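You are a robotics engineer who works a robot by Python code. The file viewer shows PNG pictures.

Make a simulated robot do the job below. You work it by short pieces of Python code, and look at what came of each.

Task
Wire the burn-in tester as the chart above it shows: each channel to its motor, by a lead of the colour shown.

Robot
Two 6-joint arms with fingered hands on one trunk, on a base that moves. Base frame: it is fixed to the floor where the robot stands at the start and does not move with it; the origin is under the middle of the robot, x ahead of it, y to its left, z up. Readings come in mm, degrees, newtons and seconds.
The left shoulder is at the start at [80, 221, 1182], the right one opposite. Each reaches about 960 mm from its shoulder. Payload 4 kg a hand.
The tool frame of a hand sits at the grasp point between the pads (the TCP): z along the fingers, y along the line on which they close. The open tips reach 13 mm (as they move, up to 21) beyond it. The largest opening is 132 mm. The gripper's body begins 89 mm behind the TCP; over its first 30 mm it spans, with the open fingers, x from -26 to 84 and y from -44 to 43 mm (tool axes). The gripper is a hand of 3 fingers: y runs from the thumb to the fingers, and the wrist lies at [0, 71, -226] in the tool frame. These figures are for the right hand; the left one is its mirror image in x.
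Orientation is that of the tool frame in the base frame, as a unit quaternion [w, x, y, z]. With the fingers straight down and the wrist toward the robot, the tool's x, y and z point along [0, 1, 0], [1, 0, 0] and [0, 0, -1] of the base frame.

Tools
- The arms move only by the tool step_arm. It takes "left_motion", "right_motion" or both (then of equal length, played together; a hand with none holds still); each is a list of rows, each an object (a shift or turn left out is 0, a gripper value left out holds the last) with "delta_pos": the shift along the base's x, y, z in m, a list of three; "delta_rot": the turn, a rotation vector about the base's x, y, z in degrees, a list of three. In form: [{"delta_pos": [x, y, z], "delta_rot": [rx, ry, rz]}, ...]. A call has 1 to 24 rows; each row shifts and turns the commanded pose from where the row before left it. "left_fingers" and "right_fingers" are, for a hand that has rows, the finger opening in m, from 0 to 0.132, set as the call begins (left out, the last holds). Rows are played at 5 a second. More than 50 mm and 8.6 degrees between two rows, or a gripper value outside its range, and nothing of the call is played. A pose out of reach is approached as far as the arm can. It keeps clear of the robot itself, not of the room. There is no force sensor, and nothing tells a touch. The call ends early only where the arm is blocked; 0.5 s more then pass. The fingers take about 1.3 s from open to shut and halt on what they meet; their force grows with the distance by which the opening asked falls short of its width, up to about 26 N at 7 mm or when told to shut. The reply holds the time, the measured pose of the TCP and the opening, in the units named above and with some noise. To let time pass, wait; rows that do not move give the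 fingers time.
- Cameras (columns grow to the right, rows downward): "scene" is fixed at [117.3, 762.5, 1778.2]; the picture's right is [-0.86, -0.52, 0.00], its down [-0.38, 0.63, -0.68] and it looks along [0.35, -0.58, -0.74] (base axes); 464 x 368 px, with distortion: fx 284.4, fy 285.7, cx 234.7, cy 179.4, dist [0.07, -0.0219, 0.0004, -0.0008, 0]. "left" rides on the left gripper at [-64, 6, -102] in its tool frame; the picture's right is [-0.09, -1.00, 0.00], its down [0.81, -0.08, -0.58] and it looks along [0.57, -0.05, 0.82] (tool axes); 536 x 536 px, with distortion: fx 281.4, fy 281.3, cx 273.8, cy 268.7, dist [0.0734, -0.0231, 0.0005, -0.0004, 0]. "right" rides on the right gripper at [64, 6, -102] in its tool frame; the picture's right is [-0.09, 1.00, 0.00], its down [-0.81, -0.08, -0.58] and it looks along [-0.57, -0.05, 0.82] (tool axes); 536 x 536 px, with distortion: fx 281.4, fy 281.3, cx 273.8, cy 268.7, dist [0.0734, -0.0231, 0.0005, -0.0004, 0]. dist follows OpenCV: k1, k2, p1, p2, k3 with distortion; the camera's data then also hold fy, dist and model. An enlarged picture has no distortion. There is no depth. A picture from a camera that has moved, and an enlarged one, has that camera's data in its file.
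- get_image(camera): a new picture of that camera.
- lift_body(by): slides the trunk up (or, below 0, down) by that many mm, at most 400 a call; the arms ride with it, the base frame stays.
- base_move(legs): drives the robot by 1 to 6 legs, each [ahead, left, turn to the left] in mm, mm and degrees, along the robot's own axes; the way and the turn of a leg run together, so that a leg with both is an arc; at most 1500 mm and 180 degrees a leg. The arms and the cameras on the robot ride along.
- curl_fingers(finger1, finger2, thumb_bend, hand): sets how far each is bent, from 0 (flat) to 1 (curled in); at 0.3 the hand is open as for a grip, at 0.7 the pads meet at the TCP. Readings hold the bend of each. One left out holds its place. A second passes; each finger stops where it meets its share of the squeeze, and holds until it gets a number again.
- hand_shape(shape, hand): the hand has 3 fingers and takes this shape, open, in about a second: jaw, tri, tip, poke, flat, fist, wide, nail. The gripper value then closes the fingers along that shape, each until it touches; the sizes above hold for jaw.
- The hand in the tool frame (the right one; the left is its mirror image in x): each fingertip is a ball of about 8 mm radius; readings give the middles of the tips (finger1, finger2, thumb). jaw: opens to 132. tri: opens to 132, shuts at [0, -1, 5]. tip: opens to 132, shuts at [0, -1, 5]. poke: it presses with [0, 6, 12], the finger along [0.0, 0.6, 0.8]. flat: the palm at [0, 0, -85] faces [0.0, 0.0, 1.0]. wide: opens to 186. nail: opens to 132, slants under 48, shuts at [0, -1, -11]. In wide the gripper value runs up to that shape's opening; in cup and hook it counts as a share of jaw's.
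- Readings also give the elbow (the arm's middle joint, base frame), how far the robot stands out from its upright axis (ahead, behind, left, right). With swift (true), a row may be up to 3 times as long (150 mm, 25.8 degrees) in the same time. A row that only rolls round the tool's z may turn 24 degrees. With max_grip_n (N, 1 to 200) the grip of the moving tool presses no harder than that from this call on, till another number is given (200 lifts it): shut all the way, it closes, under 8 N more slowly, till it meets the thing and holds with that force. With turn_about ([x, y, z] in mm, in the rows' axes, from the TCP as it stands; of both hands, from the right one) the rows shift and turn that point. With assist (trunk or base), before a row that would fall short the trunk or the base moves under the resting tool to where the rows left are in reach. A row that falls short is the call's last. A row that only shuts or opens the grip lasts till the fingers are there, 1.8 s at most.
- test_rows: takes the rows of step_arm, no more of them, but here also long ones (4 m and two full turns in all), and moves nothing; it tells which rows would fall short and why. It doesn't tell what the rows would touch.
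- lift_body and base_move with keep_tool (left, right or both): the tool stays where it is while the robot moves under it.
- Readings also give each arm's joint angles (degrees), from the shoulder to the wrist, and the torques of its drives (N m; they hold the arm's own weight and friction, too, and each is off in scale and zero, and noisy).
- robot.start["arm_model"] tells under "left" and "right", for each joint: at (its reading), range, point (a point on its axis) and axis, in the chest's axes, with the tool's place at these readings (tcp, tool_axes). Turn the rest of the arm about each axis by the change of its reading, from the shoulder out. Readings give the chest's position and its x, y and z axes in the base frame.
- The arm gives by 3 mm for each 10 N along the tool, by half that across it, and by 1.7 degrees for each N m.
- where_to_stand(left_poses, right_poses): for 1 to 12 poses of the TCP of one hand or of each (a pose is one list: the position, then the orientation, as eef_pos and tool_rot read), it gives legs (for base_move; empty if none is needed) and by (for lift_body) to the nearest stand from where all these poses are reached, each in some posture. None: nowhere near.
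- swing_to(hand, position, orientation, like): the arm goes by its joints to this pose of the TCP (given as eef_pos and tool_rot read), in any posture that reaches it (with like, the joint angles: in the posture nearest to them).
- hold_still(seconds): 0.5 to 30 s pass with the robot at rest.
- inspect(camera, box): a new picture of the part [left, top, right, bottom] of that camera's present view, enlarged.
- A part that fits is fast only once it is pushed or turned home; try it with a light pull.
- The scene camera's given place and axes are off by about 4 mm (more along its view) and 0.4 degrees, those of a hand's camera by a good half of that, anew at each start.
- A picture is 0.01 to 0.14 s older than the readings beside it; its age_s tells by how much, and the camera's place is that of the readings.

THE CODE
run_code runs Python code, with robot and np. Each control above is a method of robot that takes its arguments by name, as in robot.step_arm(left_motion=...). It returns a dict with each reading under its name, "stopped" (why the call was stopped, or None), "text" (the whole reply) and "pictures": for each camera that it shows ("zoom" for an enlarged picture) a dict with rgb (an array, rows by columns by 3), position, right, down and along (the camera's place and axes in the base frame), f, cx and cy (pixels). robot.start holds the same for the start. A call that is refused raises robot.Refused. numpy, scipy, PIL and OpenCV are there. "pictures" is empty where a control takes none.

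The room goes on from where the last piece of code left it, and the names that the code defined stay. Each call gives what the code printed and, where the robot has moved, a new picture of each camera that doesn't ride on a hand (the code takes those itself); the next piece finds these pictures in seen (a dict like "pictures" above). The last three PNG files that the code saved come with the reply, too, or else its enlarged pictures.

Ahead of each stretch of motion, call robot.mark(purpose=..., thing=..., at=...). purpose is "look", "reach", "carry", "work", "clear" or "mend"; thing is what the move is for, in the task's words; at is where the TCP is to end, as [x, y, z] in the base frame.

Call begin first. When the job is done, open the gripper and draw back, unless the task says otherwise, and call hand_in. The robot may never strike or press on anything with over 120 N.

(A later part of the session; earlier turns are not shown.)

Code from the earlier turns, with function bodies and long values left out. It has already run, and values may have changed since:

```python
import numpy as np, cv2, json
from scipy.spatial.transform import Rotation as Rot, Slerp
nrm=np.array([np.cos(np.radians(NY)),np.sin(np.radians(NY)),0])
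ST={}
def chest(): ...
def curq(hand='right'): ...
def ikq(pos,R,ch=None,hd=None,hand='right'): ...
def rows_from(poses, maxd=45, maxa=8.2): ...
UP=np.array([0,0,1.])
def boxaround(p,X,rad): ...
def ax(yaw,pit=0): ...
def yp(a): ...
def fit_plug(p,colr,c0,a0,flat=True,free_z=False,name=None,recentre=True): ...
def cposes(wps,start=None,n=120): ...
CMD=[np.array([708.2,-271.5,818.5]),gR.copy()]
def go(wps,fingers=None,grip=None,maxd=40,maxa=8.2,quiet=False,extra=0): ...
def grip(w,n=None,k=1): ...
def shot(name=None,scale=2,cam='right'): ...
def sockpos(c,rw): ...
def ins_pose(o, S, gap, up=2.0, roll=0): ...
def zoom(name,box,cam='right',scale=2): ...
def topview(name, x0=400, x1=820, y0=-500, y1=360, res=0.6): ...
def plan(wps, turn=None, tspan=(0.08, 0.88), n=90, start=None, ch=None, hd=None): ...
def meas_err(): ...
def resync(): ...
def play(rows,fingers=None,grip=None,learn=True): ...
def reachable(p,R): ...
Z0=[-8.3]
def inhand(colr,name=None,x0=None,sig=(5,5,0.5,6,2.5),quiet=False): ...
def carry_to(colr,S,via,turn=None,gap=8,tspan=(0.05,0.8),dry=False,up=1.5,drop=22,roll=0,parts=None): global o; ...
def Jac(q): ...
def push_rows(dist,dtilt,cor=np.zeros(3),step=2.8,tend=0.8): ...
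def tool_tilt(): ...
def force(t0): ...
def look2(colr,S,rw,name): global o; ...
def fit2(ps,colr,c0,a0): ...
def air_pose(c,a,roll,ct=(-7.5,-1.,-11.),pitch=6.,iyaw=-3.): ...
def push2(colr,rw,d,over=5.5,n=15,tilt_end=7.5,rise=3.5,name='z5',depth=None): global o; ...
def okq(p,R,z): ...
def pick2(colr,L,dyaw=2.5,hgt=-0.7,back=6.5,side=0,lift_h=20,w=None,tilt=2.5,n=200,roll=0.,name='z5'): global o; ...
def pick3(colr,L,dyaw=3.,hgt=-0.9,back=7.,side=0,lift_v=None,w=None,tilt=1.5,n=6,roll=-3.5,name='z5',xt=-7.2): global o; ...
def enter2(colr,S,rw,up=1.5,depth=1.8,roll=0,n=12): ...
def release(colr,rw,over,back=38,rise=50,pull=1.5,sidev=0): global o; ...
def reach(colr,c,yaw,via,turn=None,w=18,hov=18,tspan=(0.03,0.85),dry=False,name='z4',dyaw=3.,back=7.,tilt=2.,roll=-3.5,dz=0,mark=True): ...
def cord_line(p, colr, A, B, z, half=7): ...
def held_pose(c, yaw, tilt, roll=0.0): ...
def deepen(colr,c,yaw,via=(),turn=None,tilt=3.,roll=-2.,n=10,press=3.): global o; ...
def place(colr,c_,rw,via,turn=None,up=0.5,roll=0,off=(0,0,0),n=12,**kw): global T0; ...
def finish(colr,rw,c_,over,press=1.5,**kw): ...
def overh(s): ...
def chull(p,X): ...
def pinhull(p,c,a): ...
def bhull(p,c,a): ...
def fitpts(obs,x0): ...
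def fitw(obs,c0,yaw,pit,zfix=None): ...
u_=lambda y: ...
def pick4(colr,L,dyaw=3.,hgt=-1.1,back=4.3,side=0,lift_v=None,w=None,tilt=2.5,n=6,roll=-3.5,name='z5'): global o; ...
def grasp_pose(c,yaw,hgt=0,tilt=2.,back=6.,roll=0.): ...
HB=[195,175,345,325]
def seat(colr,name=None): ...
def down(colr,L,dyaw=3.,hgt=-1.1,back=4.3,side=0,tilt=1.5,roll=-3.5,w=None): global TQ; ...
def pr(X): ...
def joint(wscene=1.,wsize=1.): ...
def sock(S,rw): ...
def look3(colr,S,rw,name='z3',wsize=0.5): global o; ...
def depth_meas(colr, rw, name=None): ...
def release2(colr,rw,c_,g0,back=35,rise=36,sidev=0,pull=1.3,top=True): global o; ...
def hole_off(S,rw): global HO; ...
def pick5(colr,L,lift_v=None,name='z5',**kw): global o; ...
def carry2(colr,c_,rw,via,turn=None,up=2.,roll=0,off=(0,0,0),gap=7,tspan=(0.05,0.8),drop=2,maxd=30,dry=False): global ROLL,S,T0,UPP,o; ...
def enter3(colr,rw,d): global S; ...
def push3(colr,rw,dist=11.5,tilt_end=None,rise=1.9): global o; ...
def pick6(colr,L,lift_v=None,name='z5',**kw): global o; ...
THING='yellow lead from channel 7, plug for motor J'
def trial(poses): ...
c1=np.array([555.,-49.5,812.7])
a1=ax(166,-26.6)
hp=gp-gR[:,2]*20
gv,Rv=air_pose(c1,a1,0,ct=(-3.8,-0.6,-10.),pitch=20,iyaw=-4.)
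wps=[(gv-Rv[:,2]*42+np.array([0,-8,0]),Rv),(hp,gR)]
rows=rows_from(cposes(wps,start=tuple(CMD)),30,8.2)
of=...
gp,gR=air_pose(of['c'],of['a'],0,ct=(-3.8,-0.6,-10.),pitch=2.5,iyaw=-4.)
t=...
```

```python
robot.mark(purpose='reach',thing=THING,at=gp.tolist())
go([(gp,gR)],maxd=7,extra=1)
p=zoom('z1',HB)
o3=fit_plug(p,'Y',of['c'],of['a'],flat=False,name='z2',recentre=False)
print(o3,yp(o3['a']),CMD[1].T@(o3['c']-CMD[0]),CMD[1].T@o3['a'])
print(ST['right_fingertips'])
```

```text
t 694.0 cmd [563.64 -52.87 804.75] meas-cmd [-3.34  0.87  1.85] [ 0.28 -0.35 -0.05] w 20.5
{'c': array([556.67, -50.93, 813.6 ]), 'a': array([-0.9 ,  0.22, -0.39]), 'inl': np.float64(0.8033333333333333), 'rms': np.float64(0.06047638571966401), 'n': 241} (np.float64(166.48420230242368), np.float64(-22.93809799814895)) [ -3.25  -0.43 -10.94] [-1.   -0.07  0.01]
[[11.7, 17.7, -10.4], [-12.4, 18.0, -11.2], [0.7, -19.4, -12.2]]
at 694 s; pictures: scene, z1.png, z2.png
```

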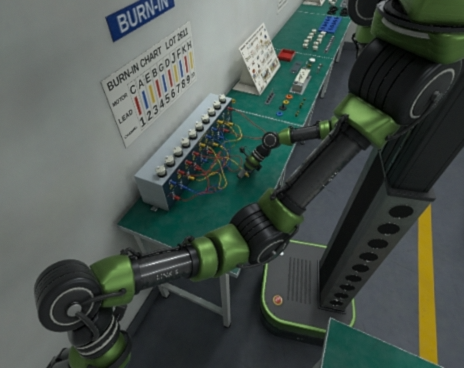

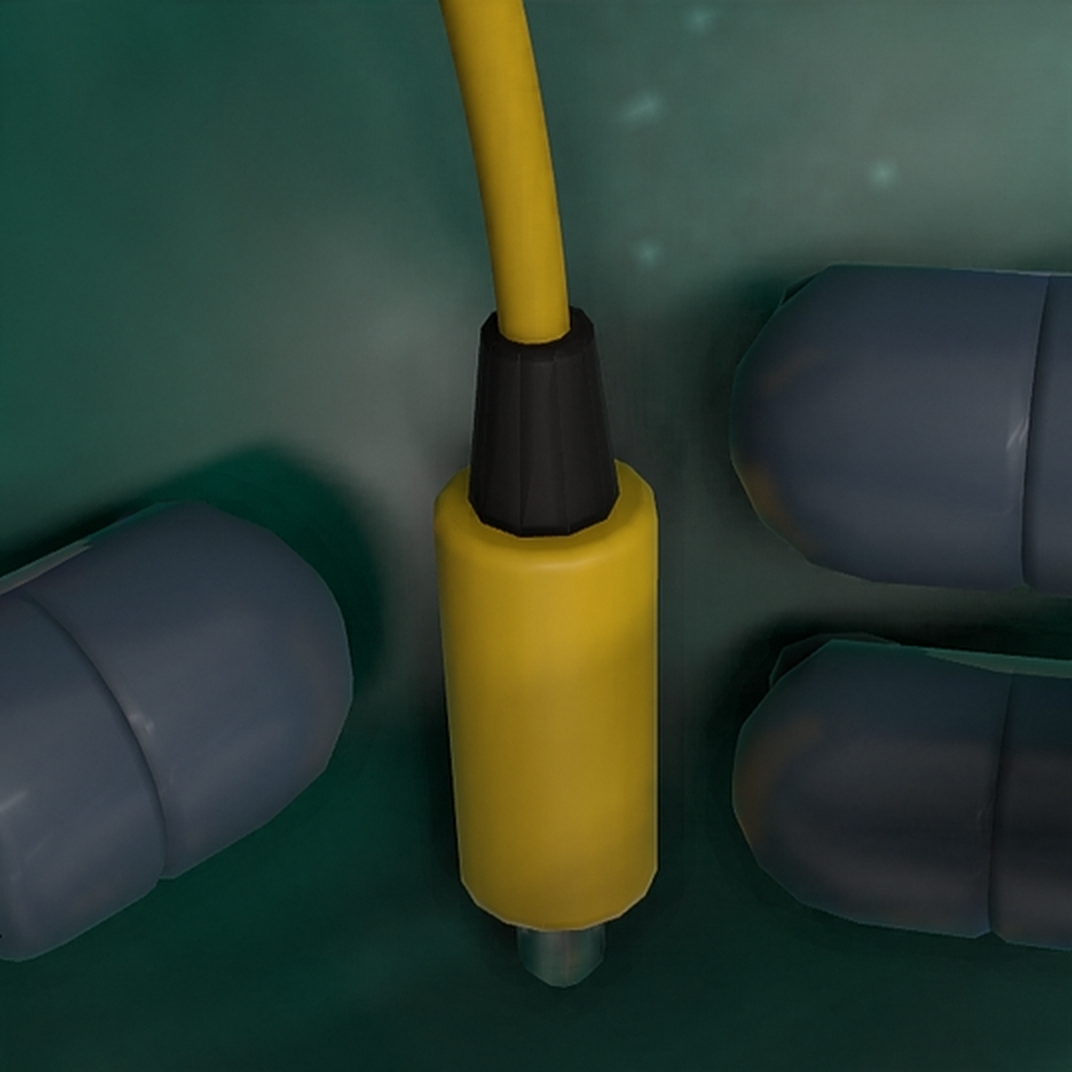

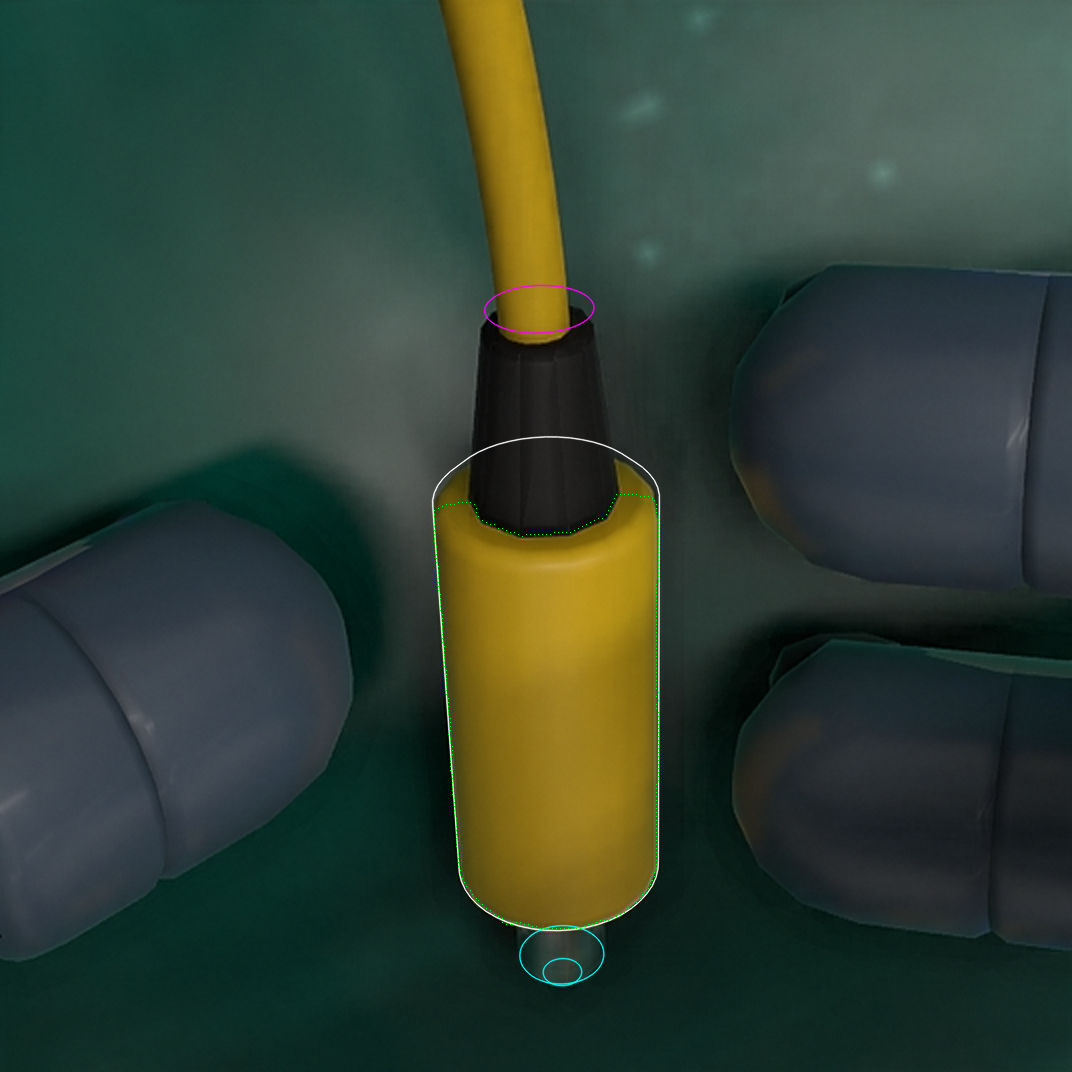

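```python
grip(0,200)
s=seat('Y','z3')
Z0[0]=-9.5
o=inhand('Y','z5',x0=[-3.5,-1,-9.5,-6,0])
print(o)
```

```text
t 695.3 w 7.2 [[11.7, 11.9, -10.7], [-12.6, 10.9, -11.3], [0.2, -9.1, -14.0]] meas-cmd [-3.24  0.77  1.65]
seat: thumb 526.3 finger 628.9 gap 102.6 | front 948.7 junction 539.1 length 409.6 w 7.2
in hand [-5.95 -0.04 -9.67 -6.64 -1.12] tip [-27.8   -2.58 -10.1 ] inl 0.67 n 111
{'x': array([-5.95, -0.04, -9.67, -6.64, -1.12]), 'c': array([554.62, -51.03, 811.4 ]), 'a': array([-0.89,  0.26, -0.37]), 'ct': array([-5.95, -0.04, -9.67]), 'at': array([-0.99, -0.12, -0.02]), 'tipt': array([-27.8 ,  -2.58, -10.1 ]), 'inl': np.float64(0.6686746987951807), 'p': {'position': array([580.88, -58.85, 923.85]), 'right': array([-0.26, -0.97, -0.01]), 'down': array([-0.94,  0.25,  0.22]), 'along': array([-0.21,  0.06, -0.98]), 'f': 1010.9, 'cx': 281.3, 'cy': 334.2, 'age_s': 0.037, 'rgb': array([[[18, 59, 50],
        [16, 58, 48],
        [18, 60, 49],
        ...,
        [68, 89, 83],
        [69, 89, 82],
        [69, 89, 82]],

       [[18, 60, 51],
        [18, 61, 51],
        [19, 62, 52],
        ...,
        [68, 89, 83],
        [68, 89, 82],
        [69, 90, 83]],

       [[17, 60, 50],
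        [16, 59, 49],
        [17, 61, 51],
        ...,
        [71, 93, 86],
        [70, 91, 85],
        [71, 92, 86]],

       ...,

       [[11, 38, 32],
        [10, 37, 30],
        [ 8, 35, 28],
        ...,
        [22, 51, 43],
        [24, 54, 45],
        [23, 54, 44]],

       [[11, 39, 33],
        [11, 39, 31],
        [10, 37, 30],
        ...,
        [23, 52, 44],
        [24, 54, 45],
        [23, 54, 44]],

       [[12, 40, 33],
        [11, 39, 31],
        [10, 38, 31],
        ...,
        [22, 51, 44],
        [25, 55, 46],
        [25, 56, 46]]], shape=(536, 536, 3), dtype=uint8)}, 'cn': array([[246., 251.],
       [244., 252.],
       [242., 252.],
       [240., 252.],
       [238., 253.],
       [236., 254.],
       [234., 255.],
       [232., 257.],
       [230., 259.],
       [229., 261.],
       [228., 263.],
       [259., 321.],
       [260., 323.],
       [260., 325.],
       [261., 327.],
       [261., 329.],
       [262., 331.],
       [262., 333.],
       [263., 335.],
       [263., 337.],
       [263., 339.],
       [263., 341.],
       [263., 343.],
       [264., 345.],
       [264., 347.],
       [264., 349.],
       [264., 351.],
       [264., 353.],
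       [263., 355.],
       [263., 357.],
       [263., 359.],
       [262., 361.],
       [262., 363.],
       [261., 365.],
       [260., 367.],
       [260., 369.],
       [259., 371.],
       [258., 373.],
       [257., 375.],
       [257., 377.],
       [256., 379.],
       [255., 381.],
       [254., 383.],
       [253., 385.],
       [252., 387.],
       [251., 389.],
       [250., 391.],
       [248., 393.],
       [247., 395.],
       [246., 397.],
       [244., 399.],
       [242., 400.],
       [241., 402.],
       [239., 403.],
       [237., 405.],
       [235., 407.],
       [233., 409.],
       [231., 411.],
       [230., 413.],
       [230., 415.],
       [230., 417.],
       [230., 419.],
       [230., 421.],
       [230., 423.],
       [230., 425.],
       [230., 427.],
       [230., 429.],
       [230., 431.],
       [230., 433.],
       [230., 435.],
       [230., 437.],
       [230., 439.],
       [230., 441.],
       [230., 443.],
       [230., 445.],
       [231., 447.],
       [232., 449.],
       [232., 451.],
       [233., 453.],
       [235., 455.],
       [237., 457.],
       [239., 459.],
       [241., 461.],
       [243., 463.],
       [245., 465.],
       [247., 466.],
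       [249., 467.],
       [251., 467.],
       [253., 468.],
       [255., 469.],
       [257., 470.],
       [259., 471.],
       [261., 472.],
       [263., 472.],
       [265., 473.],
       [267., 473.],
       [269., 473.],
       [271., 473.],
       [273., 474.],
       [275., 474.],
       [277., 474.],
       [279., 474.],
       [281., 475.],
       [283., 475.],
       [285., 475.],
       [287., 474.],
       [289., 474.],
       [291., 473.],
       [293., 473.],
       [295., 473.],
       [297., 473.],
       [299., 473.],
       [301., 473.],
       [303., 472.],
       [305., 471.],
       [307., 470.],
       [309., 469.],
       [311., 468.],
       [313., 467.],
       [315., 466.],
       [317., 465.],
       [319., 463.],
       [320., 461.],
       [322., 459.],
       [324., 457.],
       [335., 327.],
       [335., 325.],
       [336., 323.],
       [336., 321.],
       [336., 319.],
       [336., 317.],
       [336., 315.],
       [336., 313.],
       [336., 311.],
       [336., 309.],
       [336., 307.],
       [336., 305.],
       [336., 303.],
       [294., 272.],
       [292., 273.],
       [290., 273.],
       [288., 273.],
       [286., 272.],
       [284., 273.],
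       [282., 274.],
       [280., 274.],
       [278., 273.],
       [276., 273.],
       [274., 273.],
       [272., 272.],
       [270., 272.],
       [268., 270.],
       [266., 270.],
       [264., 270.],
       [262., 270.],
       [260., 269.],
       [258., 269.],
       [256., 267.],
       [254., 266.],
       [253., 264.],
       [251., 262.],
       [249., 260.],
       [248., 258.],
       [247., 256.],
       [247., 254.],
       [247., 252.]])}
at 695 s; pictures: scene, z3.png, z5.png
```

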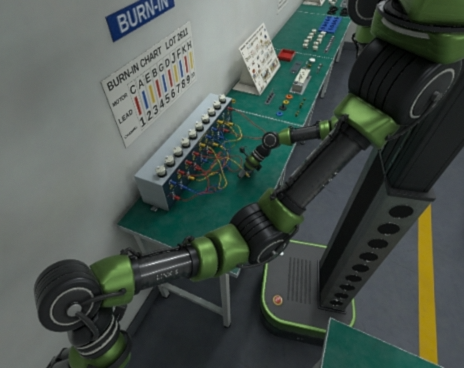

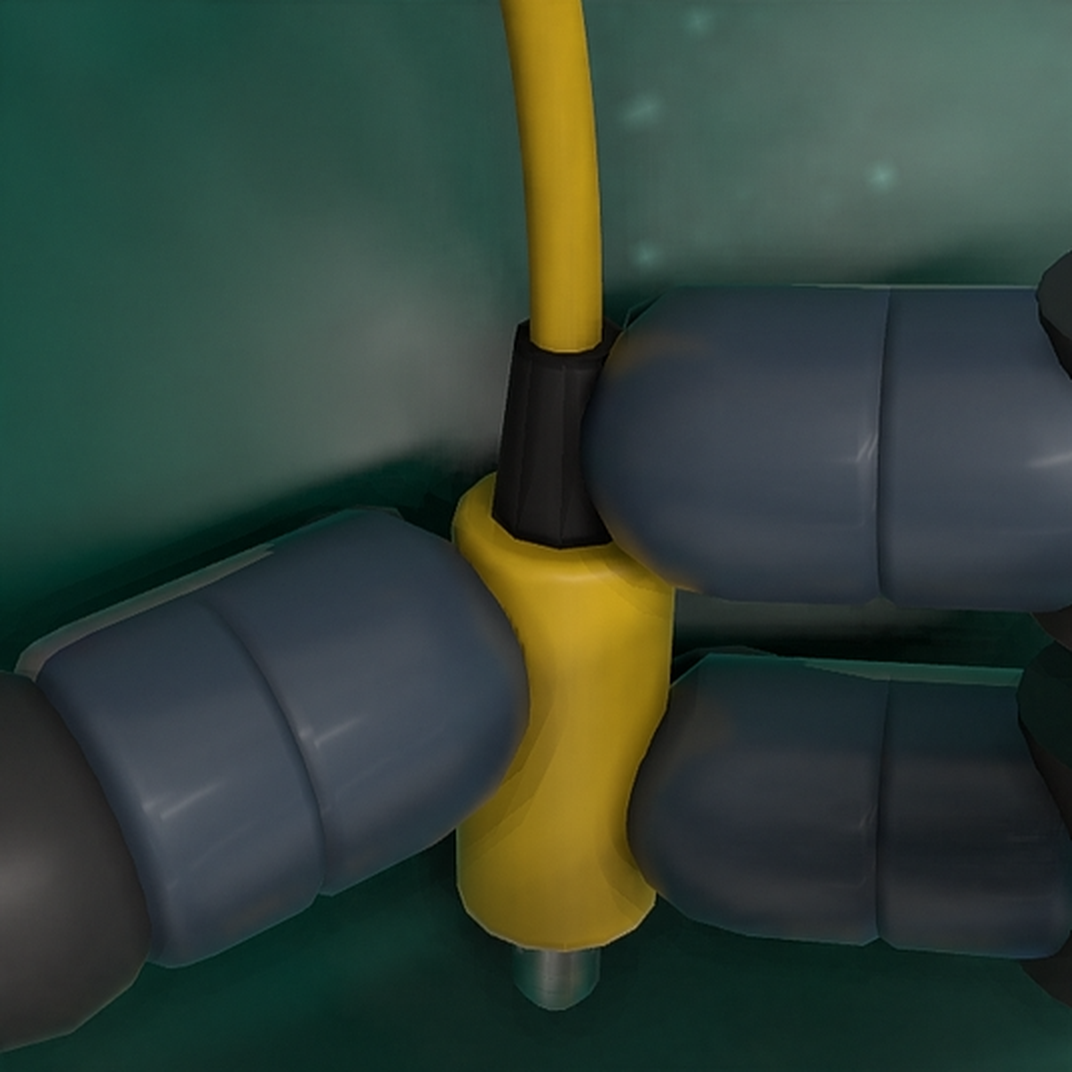

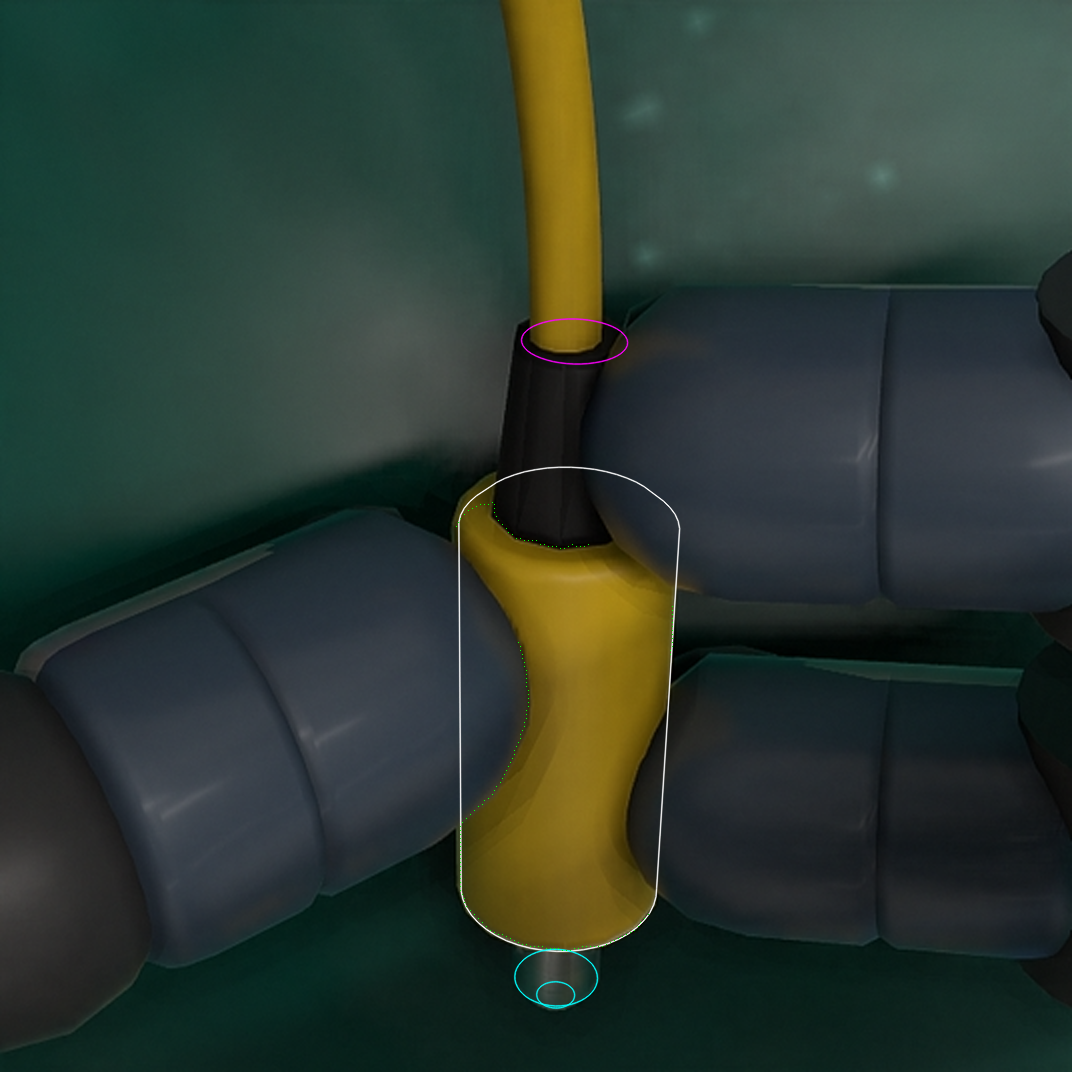

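```python
topview('top',x0=440,x1=860,y0=-400,y1=200,res=0.45)
print(sockpos(9,1),sockpos(7,0),sockpos(8,1),sockpos(10,1),curq())
```

```text
[ 798.8 -243.9  936.4] [ 782.4  -120.99  841.4 ] [ 790.6  -182.44  936.4 ] [ 807.   -305.36  936.4 ] [ -0.9 -21.2  90.5  39.  -37.1  88. ]
at 695 s; pictures: top.png
```

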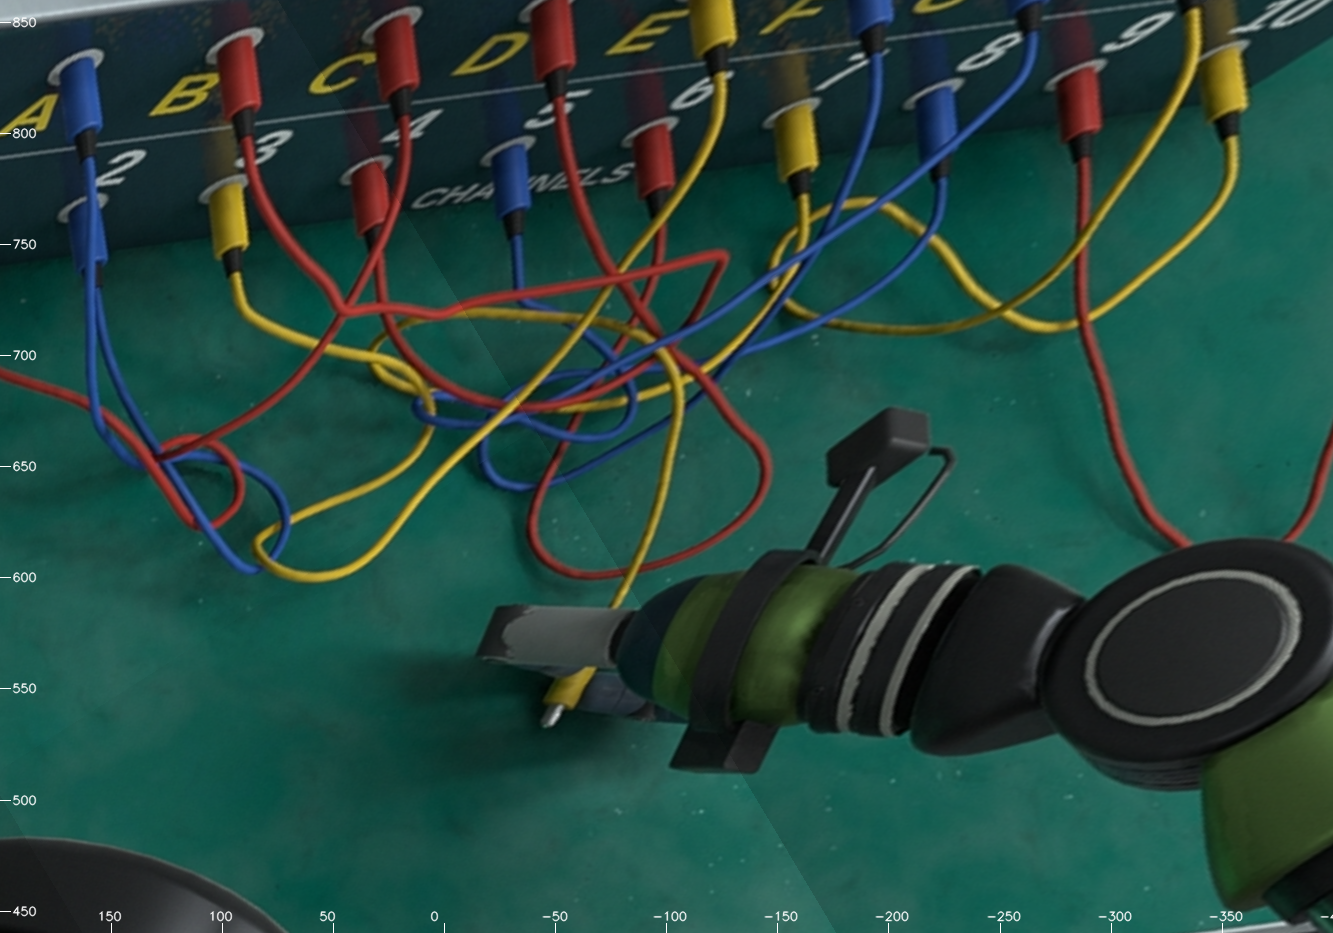

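```python
Z0[0]=-10.0
o=inhand('Y',None,x0=[-5,-0.5,-10,-6,0])
_,R1=air_pose(np.zeros(3),ax(255,0),0,pitch=0,iyaw=-6.)
E1=np.array([575,-212,885.])
st=(CMD[0]+UP*8,CMD[1])
ps1=plan([(556,-85,828),(550,-150,858),(E1,R1)],turn=90,tspan=(0.0,0.95),start=st)
rows1=rows_from([tuple(CMD),st]+ps1,22,7.5)
print(len(rows1));print(robot.test_rows(right_motion=rows1)['text'])
ch,hd=chest()
for k in range(0,90,10): print(ps1[k][0],ikq(*ps1[k],ch,hd).round(0),np.degrees(np.arccos(-ps1[k][1][2,2])).round(0),yp(ps1[k][1]@o['at']))
```

```text
in hand [ -5.56  -0.   -10.13  -6.53  -0.69] tip [-27.41  -2.5  -10.39] inl 0.69 n 115
plan: turn 90, margin 5 jump 2, most lean 23, end off 19.6, clearance 163, lowest 807 [  27.  -13.  102.    2. -110.    3.]
14
every row is in reach
right fingertips at the last pose, as now bent (base frame): [[581.0, -200.0, 902.0], [577.0, -224.0, 900.0], [559.0, -209.0, 898.0]]
[563.64 -52.87 812.75] [ -1. -21.  92.  37. -39.  90.] 23.0 (np.float64(163.60215251659812), np.float64(-21.864477835728568))
[558.79 -70.69 821.25] [  8. -22.  94.  43. -51.  76.] 21.0 (np.float64(170.7480667020675), np.float64(-20.095003482501237))
[555.48 -88.71 829.74] [ 17. -21.  95.  44. -67.  65.] 18.0 (np.float64(-179.19362143036216), np.float64(-17.602896564708672))
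[ 553.06 -107.08  838.32] [ 23. -18.  95.  41. -83.  55.] 15.0 (np.float64(-167.13029823845937), np.float64(-14.611947957953598))
[ 551.12 -125.57  846.89] [ 27. -14.  94.  37. -98.  47.] 12.0 (np.float64(-153.96722587349026), np.float64(-11.345998633966799))
[ 550.08 -143.86  855.24] [  28.  -10.   93.   30. -110.   37.] 9.0 (np.float64(-140.6072565028579), np.float64(-8.028943203238365))
[ 551.12 -161.71  863.22] [  27.  -12.   97.   22. -110.   27.] 12.0 (np.float64(-130.38836048831868), np.float64(-8.93797784177275))
[ 556.53 -179.29  870.96] [  27.  -13.  100.   13. -110.   17.] 15.0 (np.float64(-119.25892257402363), np.float64(-7.299057330215253))
[ 565.29 -196.62  878.46] [  26.  -13.  102.    5. -110.    8.] 18.0 (np.float64(-109.49793408130087), np.float64(-4.083840572543545))
at 695 s; pictures: scene, 2997_zoom.png
```

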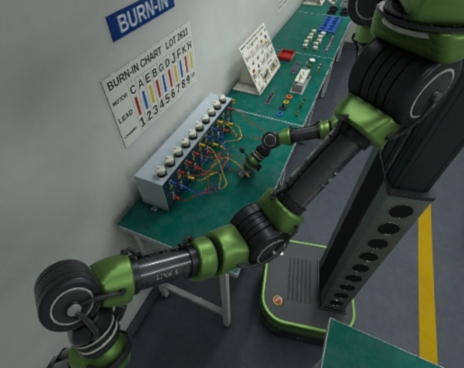

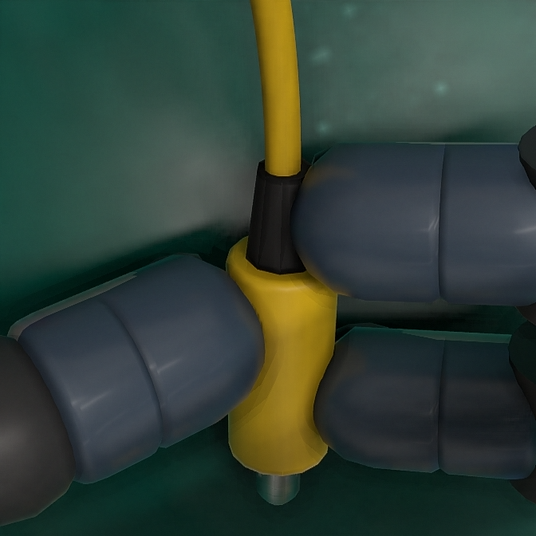

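```python
SJ=sockpos(9,1)+nrm*1
pp,pR=ins_pose(o,SJ,7,up=2.,roll=0)
print(pp,reachable(pp+nrm*22,pR),ikq(pp,pR,ch,hd),ikq(pp+nrm*22,pR,ch,hd))
ps2=plan([(640,-262,928),(690,-262,958),pp-22*nrm+UP*3,(pp-9*nrm,pR)],turn=110,tspan=(0.0,0.8),start=ps1[-1])
for k in range(0,90,10): print(ps2[k][0],ikq(*ps2[k],ch,hd).round(0),np.degrees(np.arccos(-ps2[k][1][2,2])).round(0),np.round(yp(ps2[k][1]@o['at'])))
print(trial([st]+[ps1[k] for k in range(10,90,13)]+[ps2[k] for k in range(0,90,8)]+[(pp,pR),(pp+nrm*22,pR)]))
```

```text
[ 765.9  -248.94  925.38] True [  20.81   14.41   76.53  -39.14  -80.6  -101.  ] [ 20.46  18.16  71.23 -39.36 -79.62 -99.73]
plan: turn 114, margin 5 jump 2, most lean 21, end off 0.0, clearance 13, lowest 881 [  21.   13.   79.  -39.  -81. -101.]
[ 575. -212.  885.] [  27.  -13.  102.    2. -110.    3.] 20.0 [-106.   -2.]
[ 591.22 -232.94  896.29] [  31.  -11.  102.   -4. -110.  -13.] 21.0 [-95.  -2.]
[ 608.83 -249.74  908.02] [  32.   -8.  101.  -13. -110.  -32.] 20.0 [-78.   1.]
[ 627.6  -259.99  920.14] [  31.   -3.   98.  -22. -110.  -52.] 15.0 [-59.   2.]
[ 647.46 -262.    933.27] [  28.    3.   94.  -30. -109.  -70.] 8.0 [-41.   0.]
[ 669.35 -262.    950.07] [  25.    4.   94.  -36. -103.  -86.] 5.0 [-22.   1.]
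[ 691.68 -261.98  957.93] [ 23.   5.  94. -38. -94. -99.] 2.0 [-5.  2.]
[ 713.32 -258.8   947.8 ] [  22.    6.   91.  -38.  -85. -105.] 1.0 [7. 2.]
[ 735.39 -253.46  932.2 ] [  21.    9.   84.  -39.  -82. -103.] 1.0 [8. 2.]
every row is in reach
right fingertips at the last pose, as now bent (base frame): [[771.0, -237.0, 939.0], [794.0, -231.0, 938.0], [787.0, -253.0, 942.0]]
at 695 s; pictures: scene
```

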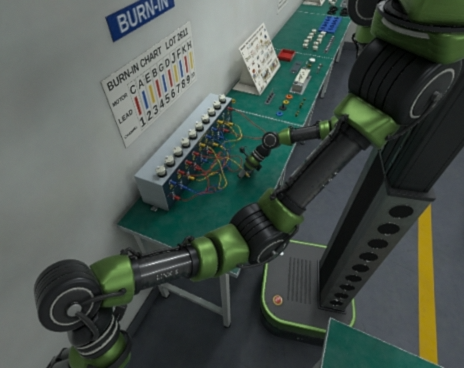

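```python
robot.mark(purpose='carry',thing=THING,at=pp.tolist())
T1=list(ST['right_joint torques'])
play(rows1[:2]);s=seat('Y')
assert s[1]-s[0]>88,'slipping'
play(rows1[2:]);print(CMD[0],meas_err(),curq().round(0))
s=seat('Y','z3');o=inhand('Y',None,x0=o['x'])
shot('r2');topview('top',x0=440,x1=860,y0=-400,y1=200,res=0.45)
```

```text
seat: thumb 542.6 finger 634.0 gap 91.4 | front 956.2 junction 535.5 length 420.7 w 7.1
[ 575. -212.  885.] [-1.12  2.19  1.25] [  27.  -13.  103.    2. -110.    2.]
seat: thumb 548.6 finger 635.3 gap 86.6 | front 957.6 junction 527.5 length 430.1 w 6.2
in hand [ -5.64   0.18 -10.22  -5.79  -5.21] tip [-27.44  -2.03 -12.21] inl 0.62 n 113
at 699 s; pictures: scene, z3.png, r2.png, top.png
```

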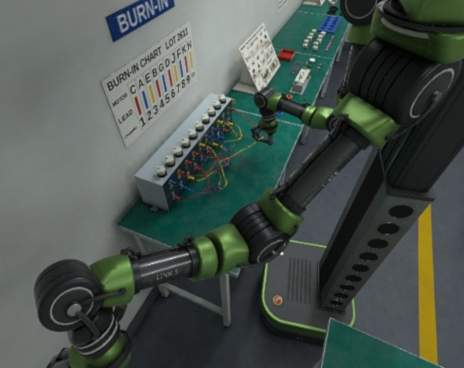

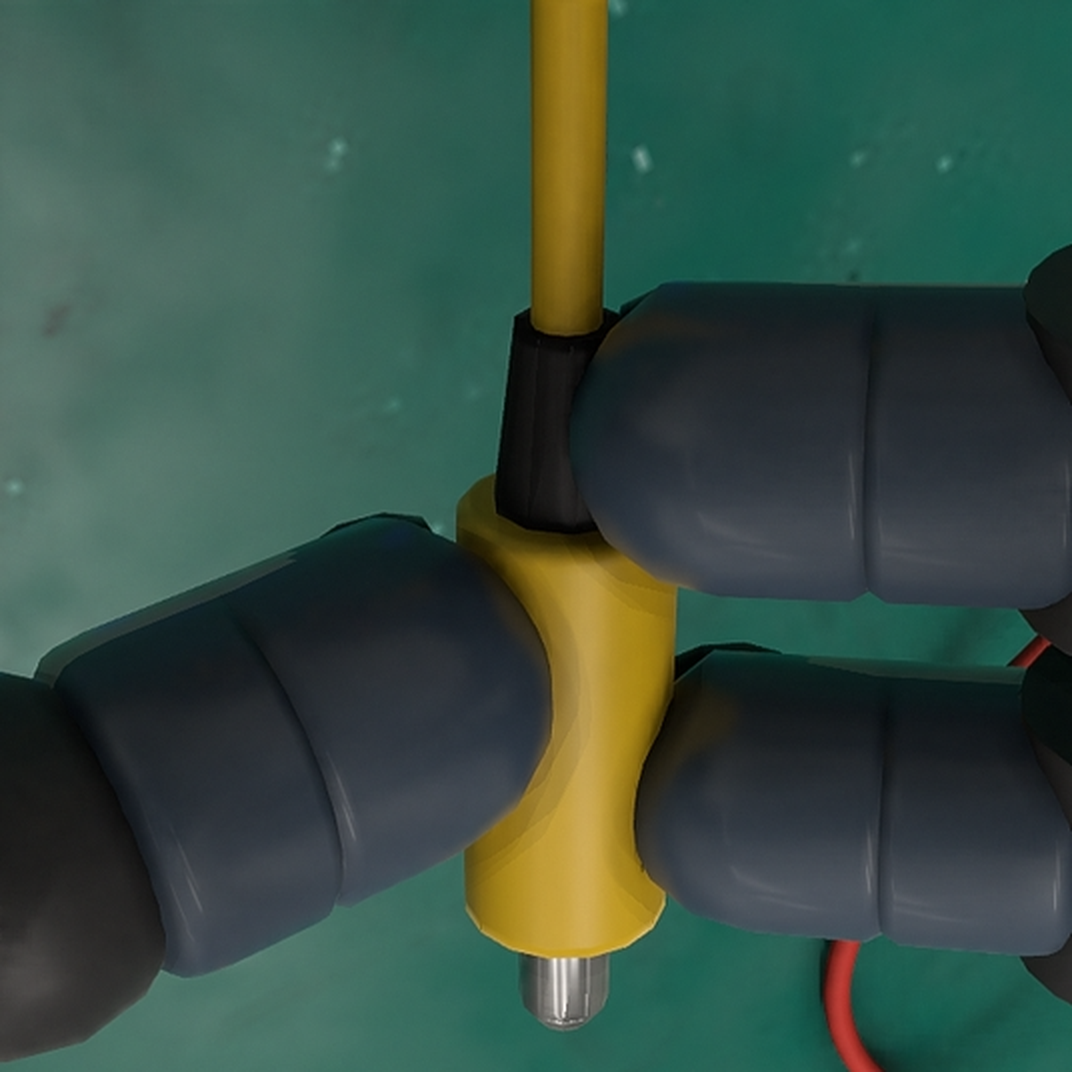

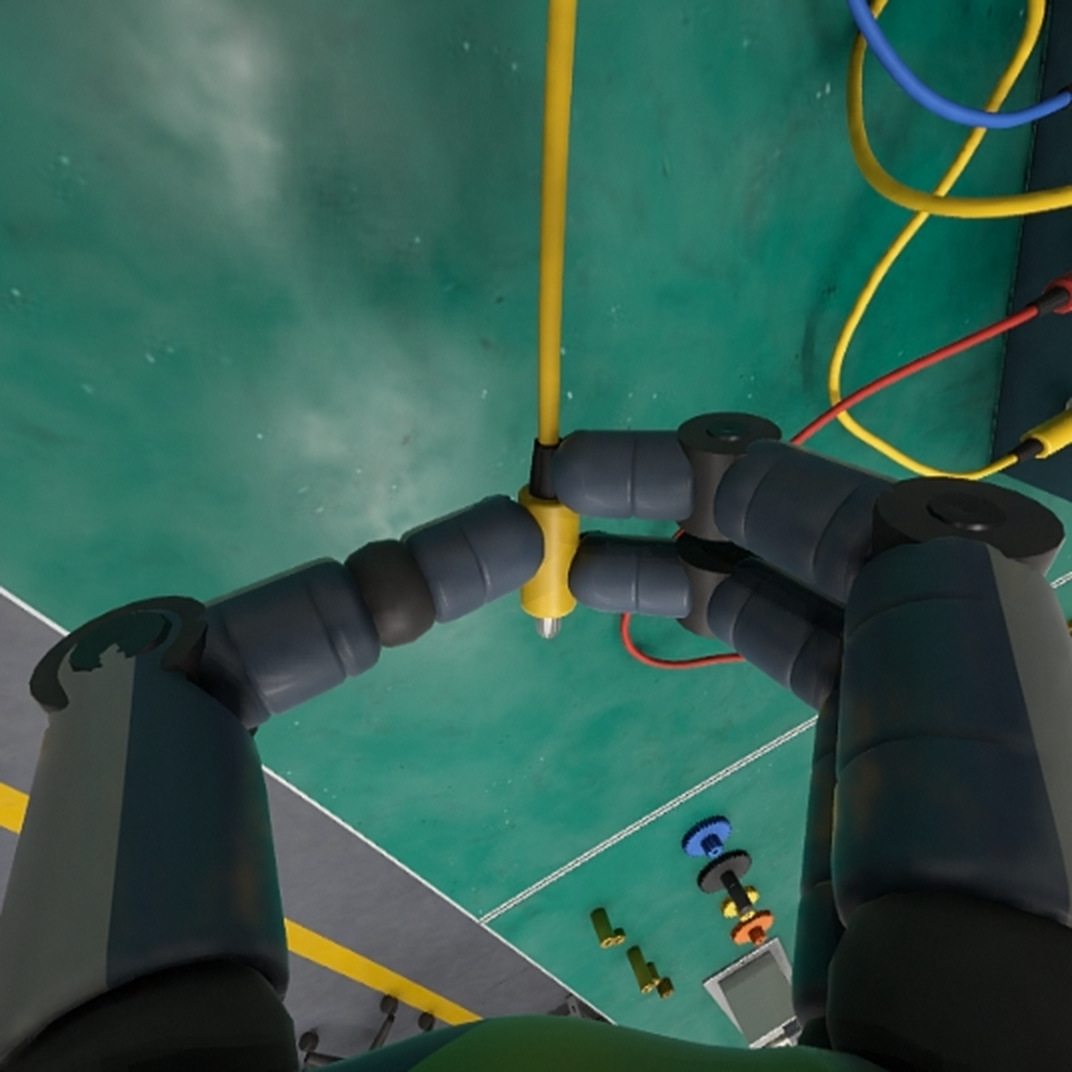

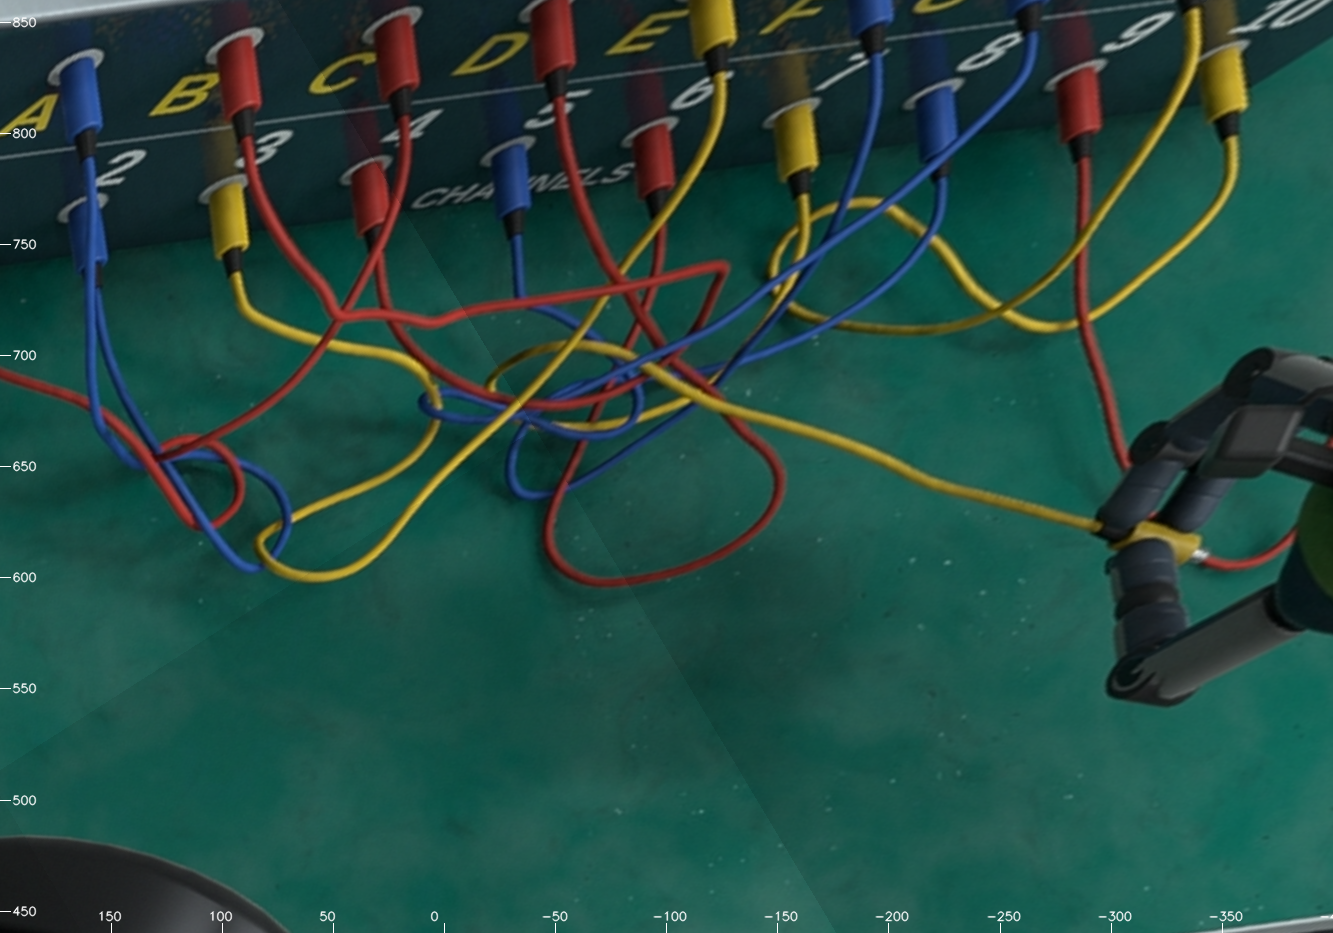

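```python
Z0[0]=-9.4
o=inhand('Y',None,x0=o['x'])
pp,pR=ins_pose(o,SJ,7,up=2.,roll=0)
ps2=plan([(632,-250,922),(688,-258,952),pp-22*nrm+UP*3,(pp-9*nrm,pR)],turn=110,tspan=(0.0,0.8))
k2=int(np.argmin([abs(p_[0][0]-690) for p_ in ps2]))
rows2=rows_from([tuple(CMD)]+ps2[:k2+1],22,8.0);print(len(rows2),robot.test_rows(right_motion=rows2)['text'][:60])
play(rows2);print(CMD[0],meas_err(),curq().round(0))
s=seat('Y','z3');o=inhand('Y',None,x0=o['x'])
shot('r2');topview('top',x0=440,x1=860,y0=-400,y1=200,res=0.45)
```

```text
in hand [-6.18  0.13 -9.55 -5.88 -6.39] tip [-27.93  -2.11 -12.  ] inl 0.62 n 113
plan: turn 113, margin 5 jump 2, most lean 21, end off 0.0, clearance 14, lowest 881 [  20.   16.   74.  -40.  -85. -103.]
14 every row is in reach
right fingertips at the last pose, as 
[ 690.45 -257.98  951.89] [-1.34  1.92  1.41] [  23.    8.   90.  -39.  -98. -100.]
seat: thumb 560.2 finger 632.4 gap 72.3 | front 949.2 junction 516.7 length 432.5 w 5.7
in hand [-5.75  0.2  -9.34 -4.83 -7.14] tip [-27.5   -1.64 -12.07] inl 0.59 n 110
at 703 s; pictures: scene, z3.png, r2.png, top.png
```

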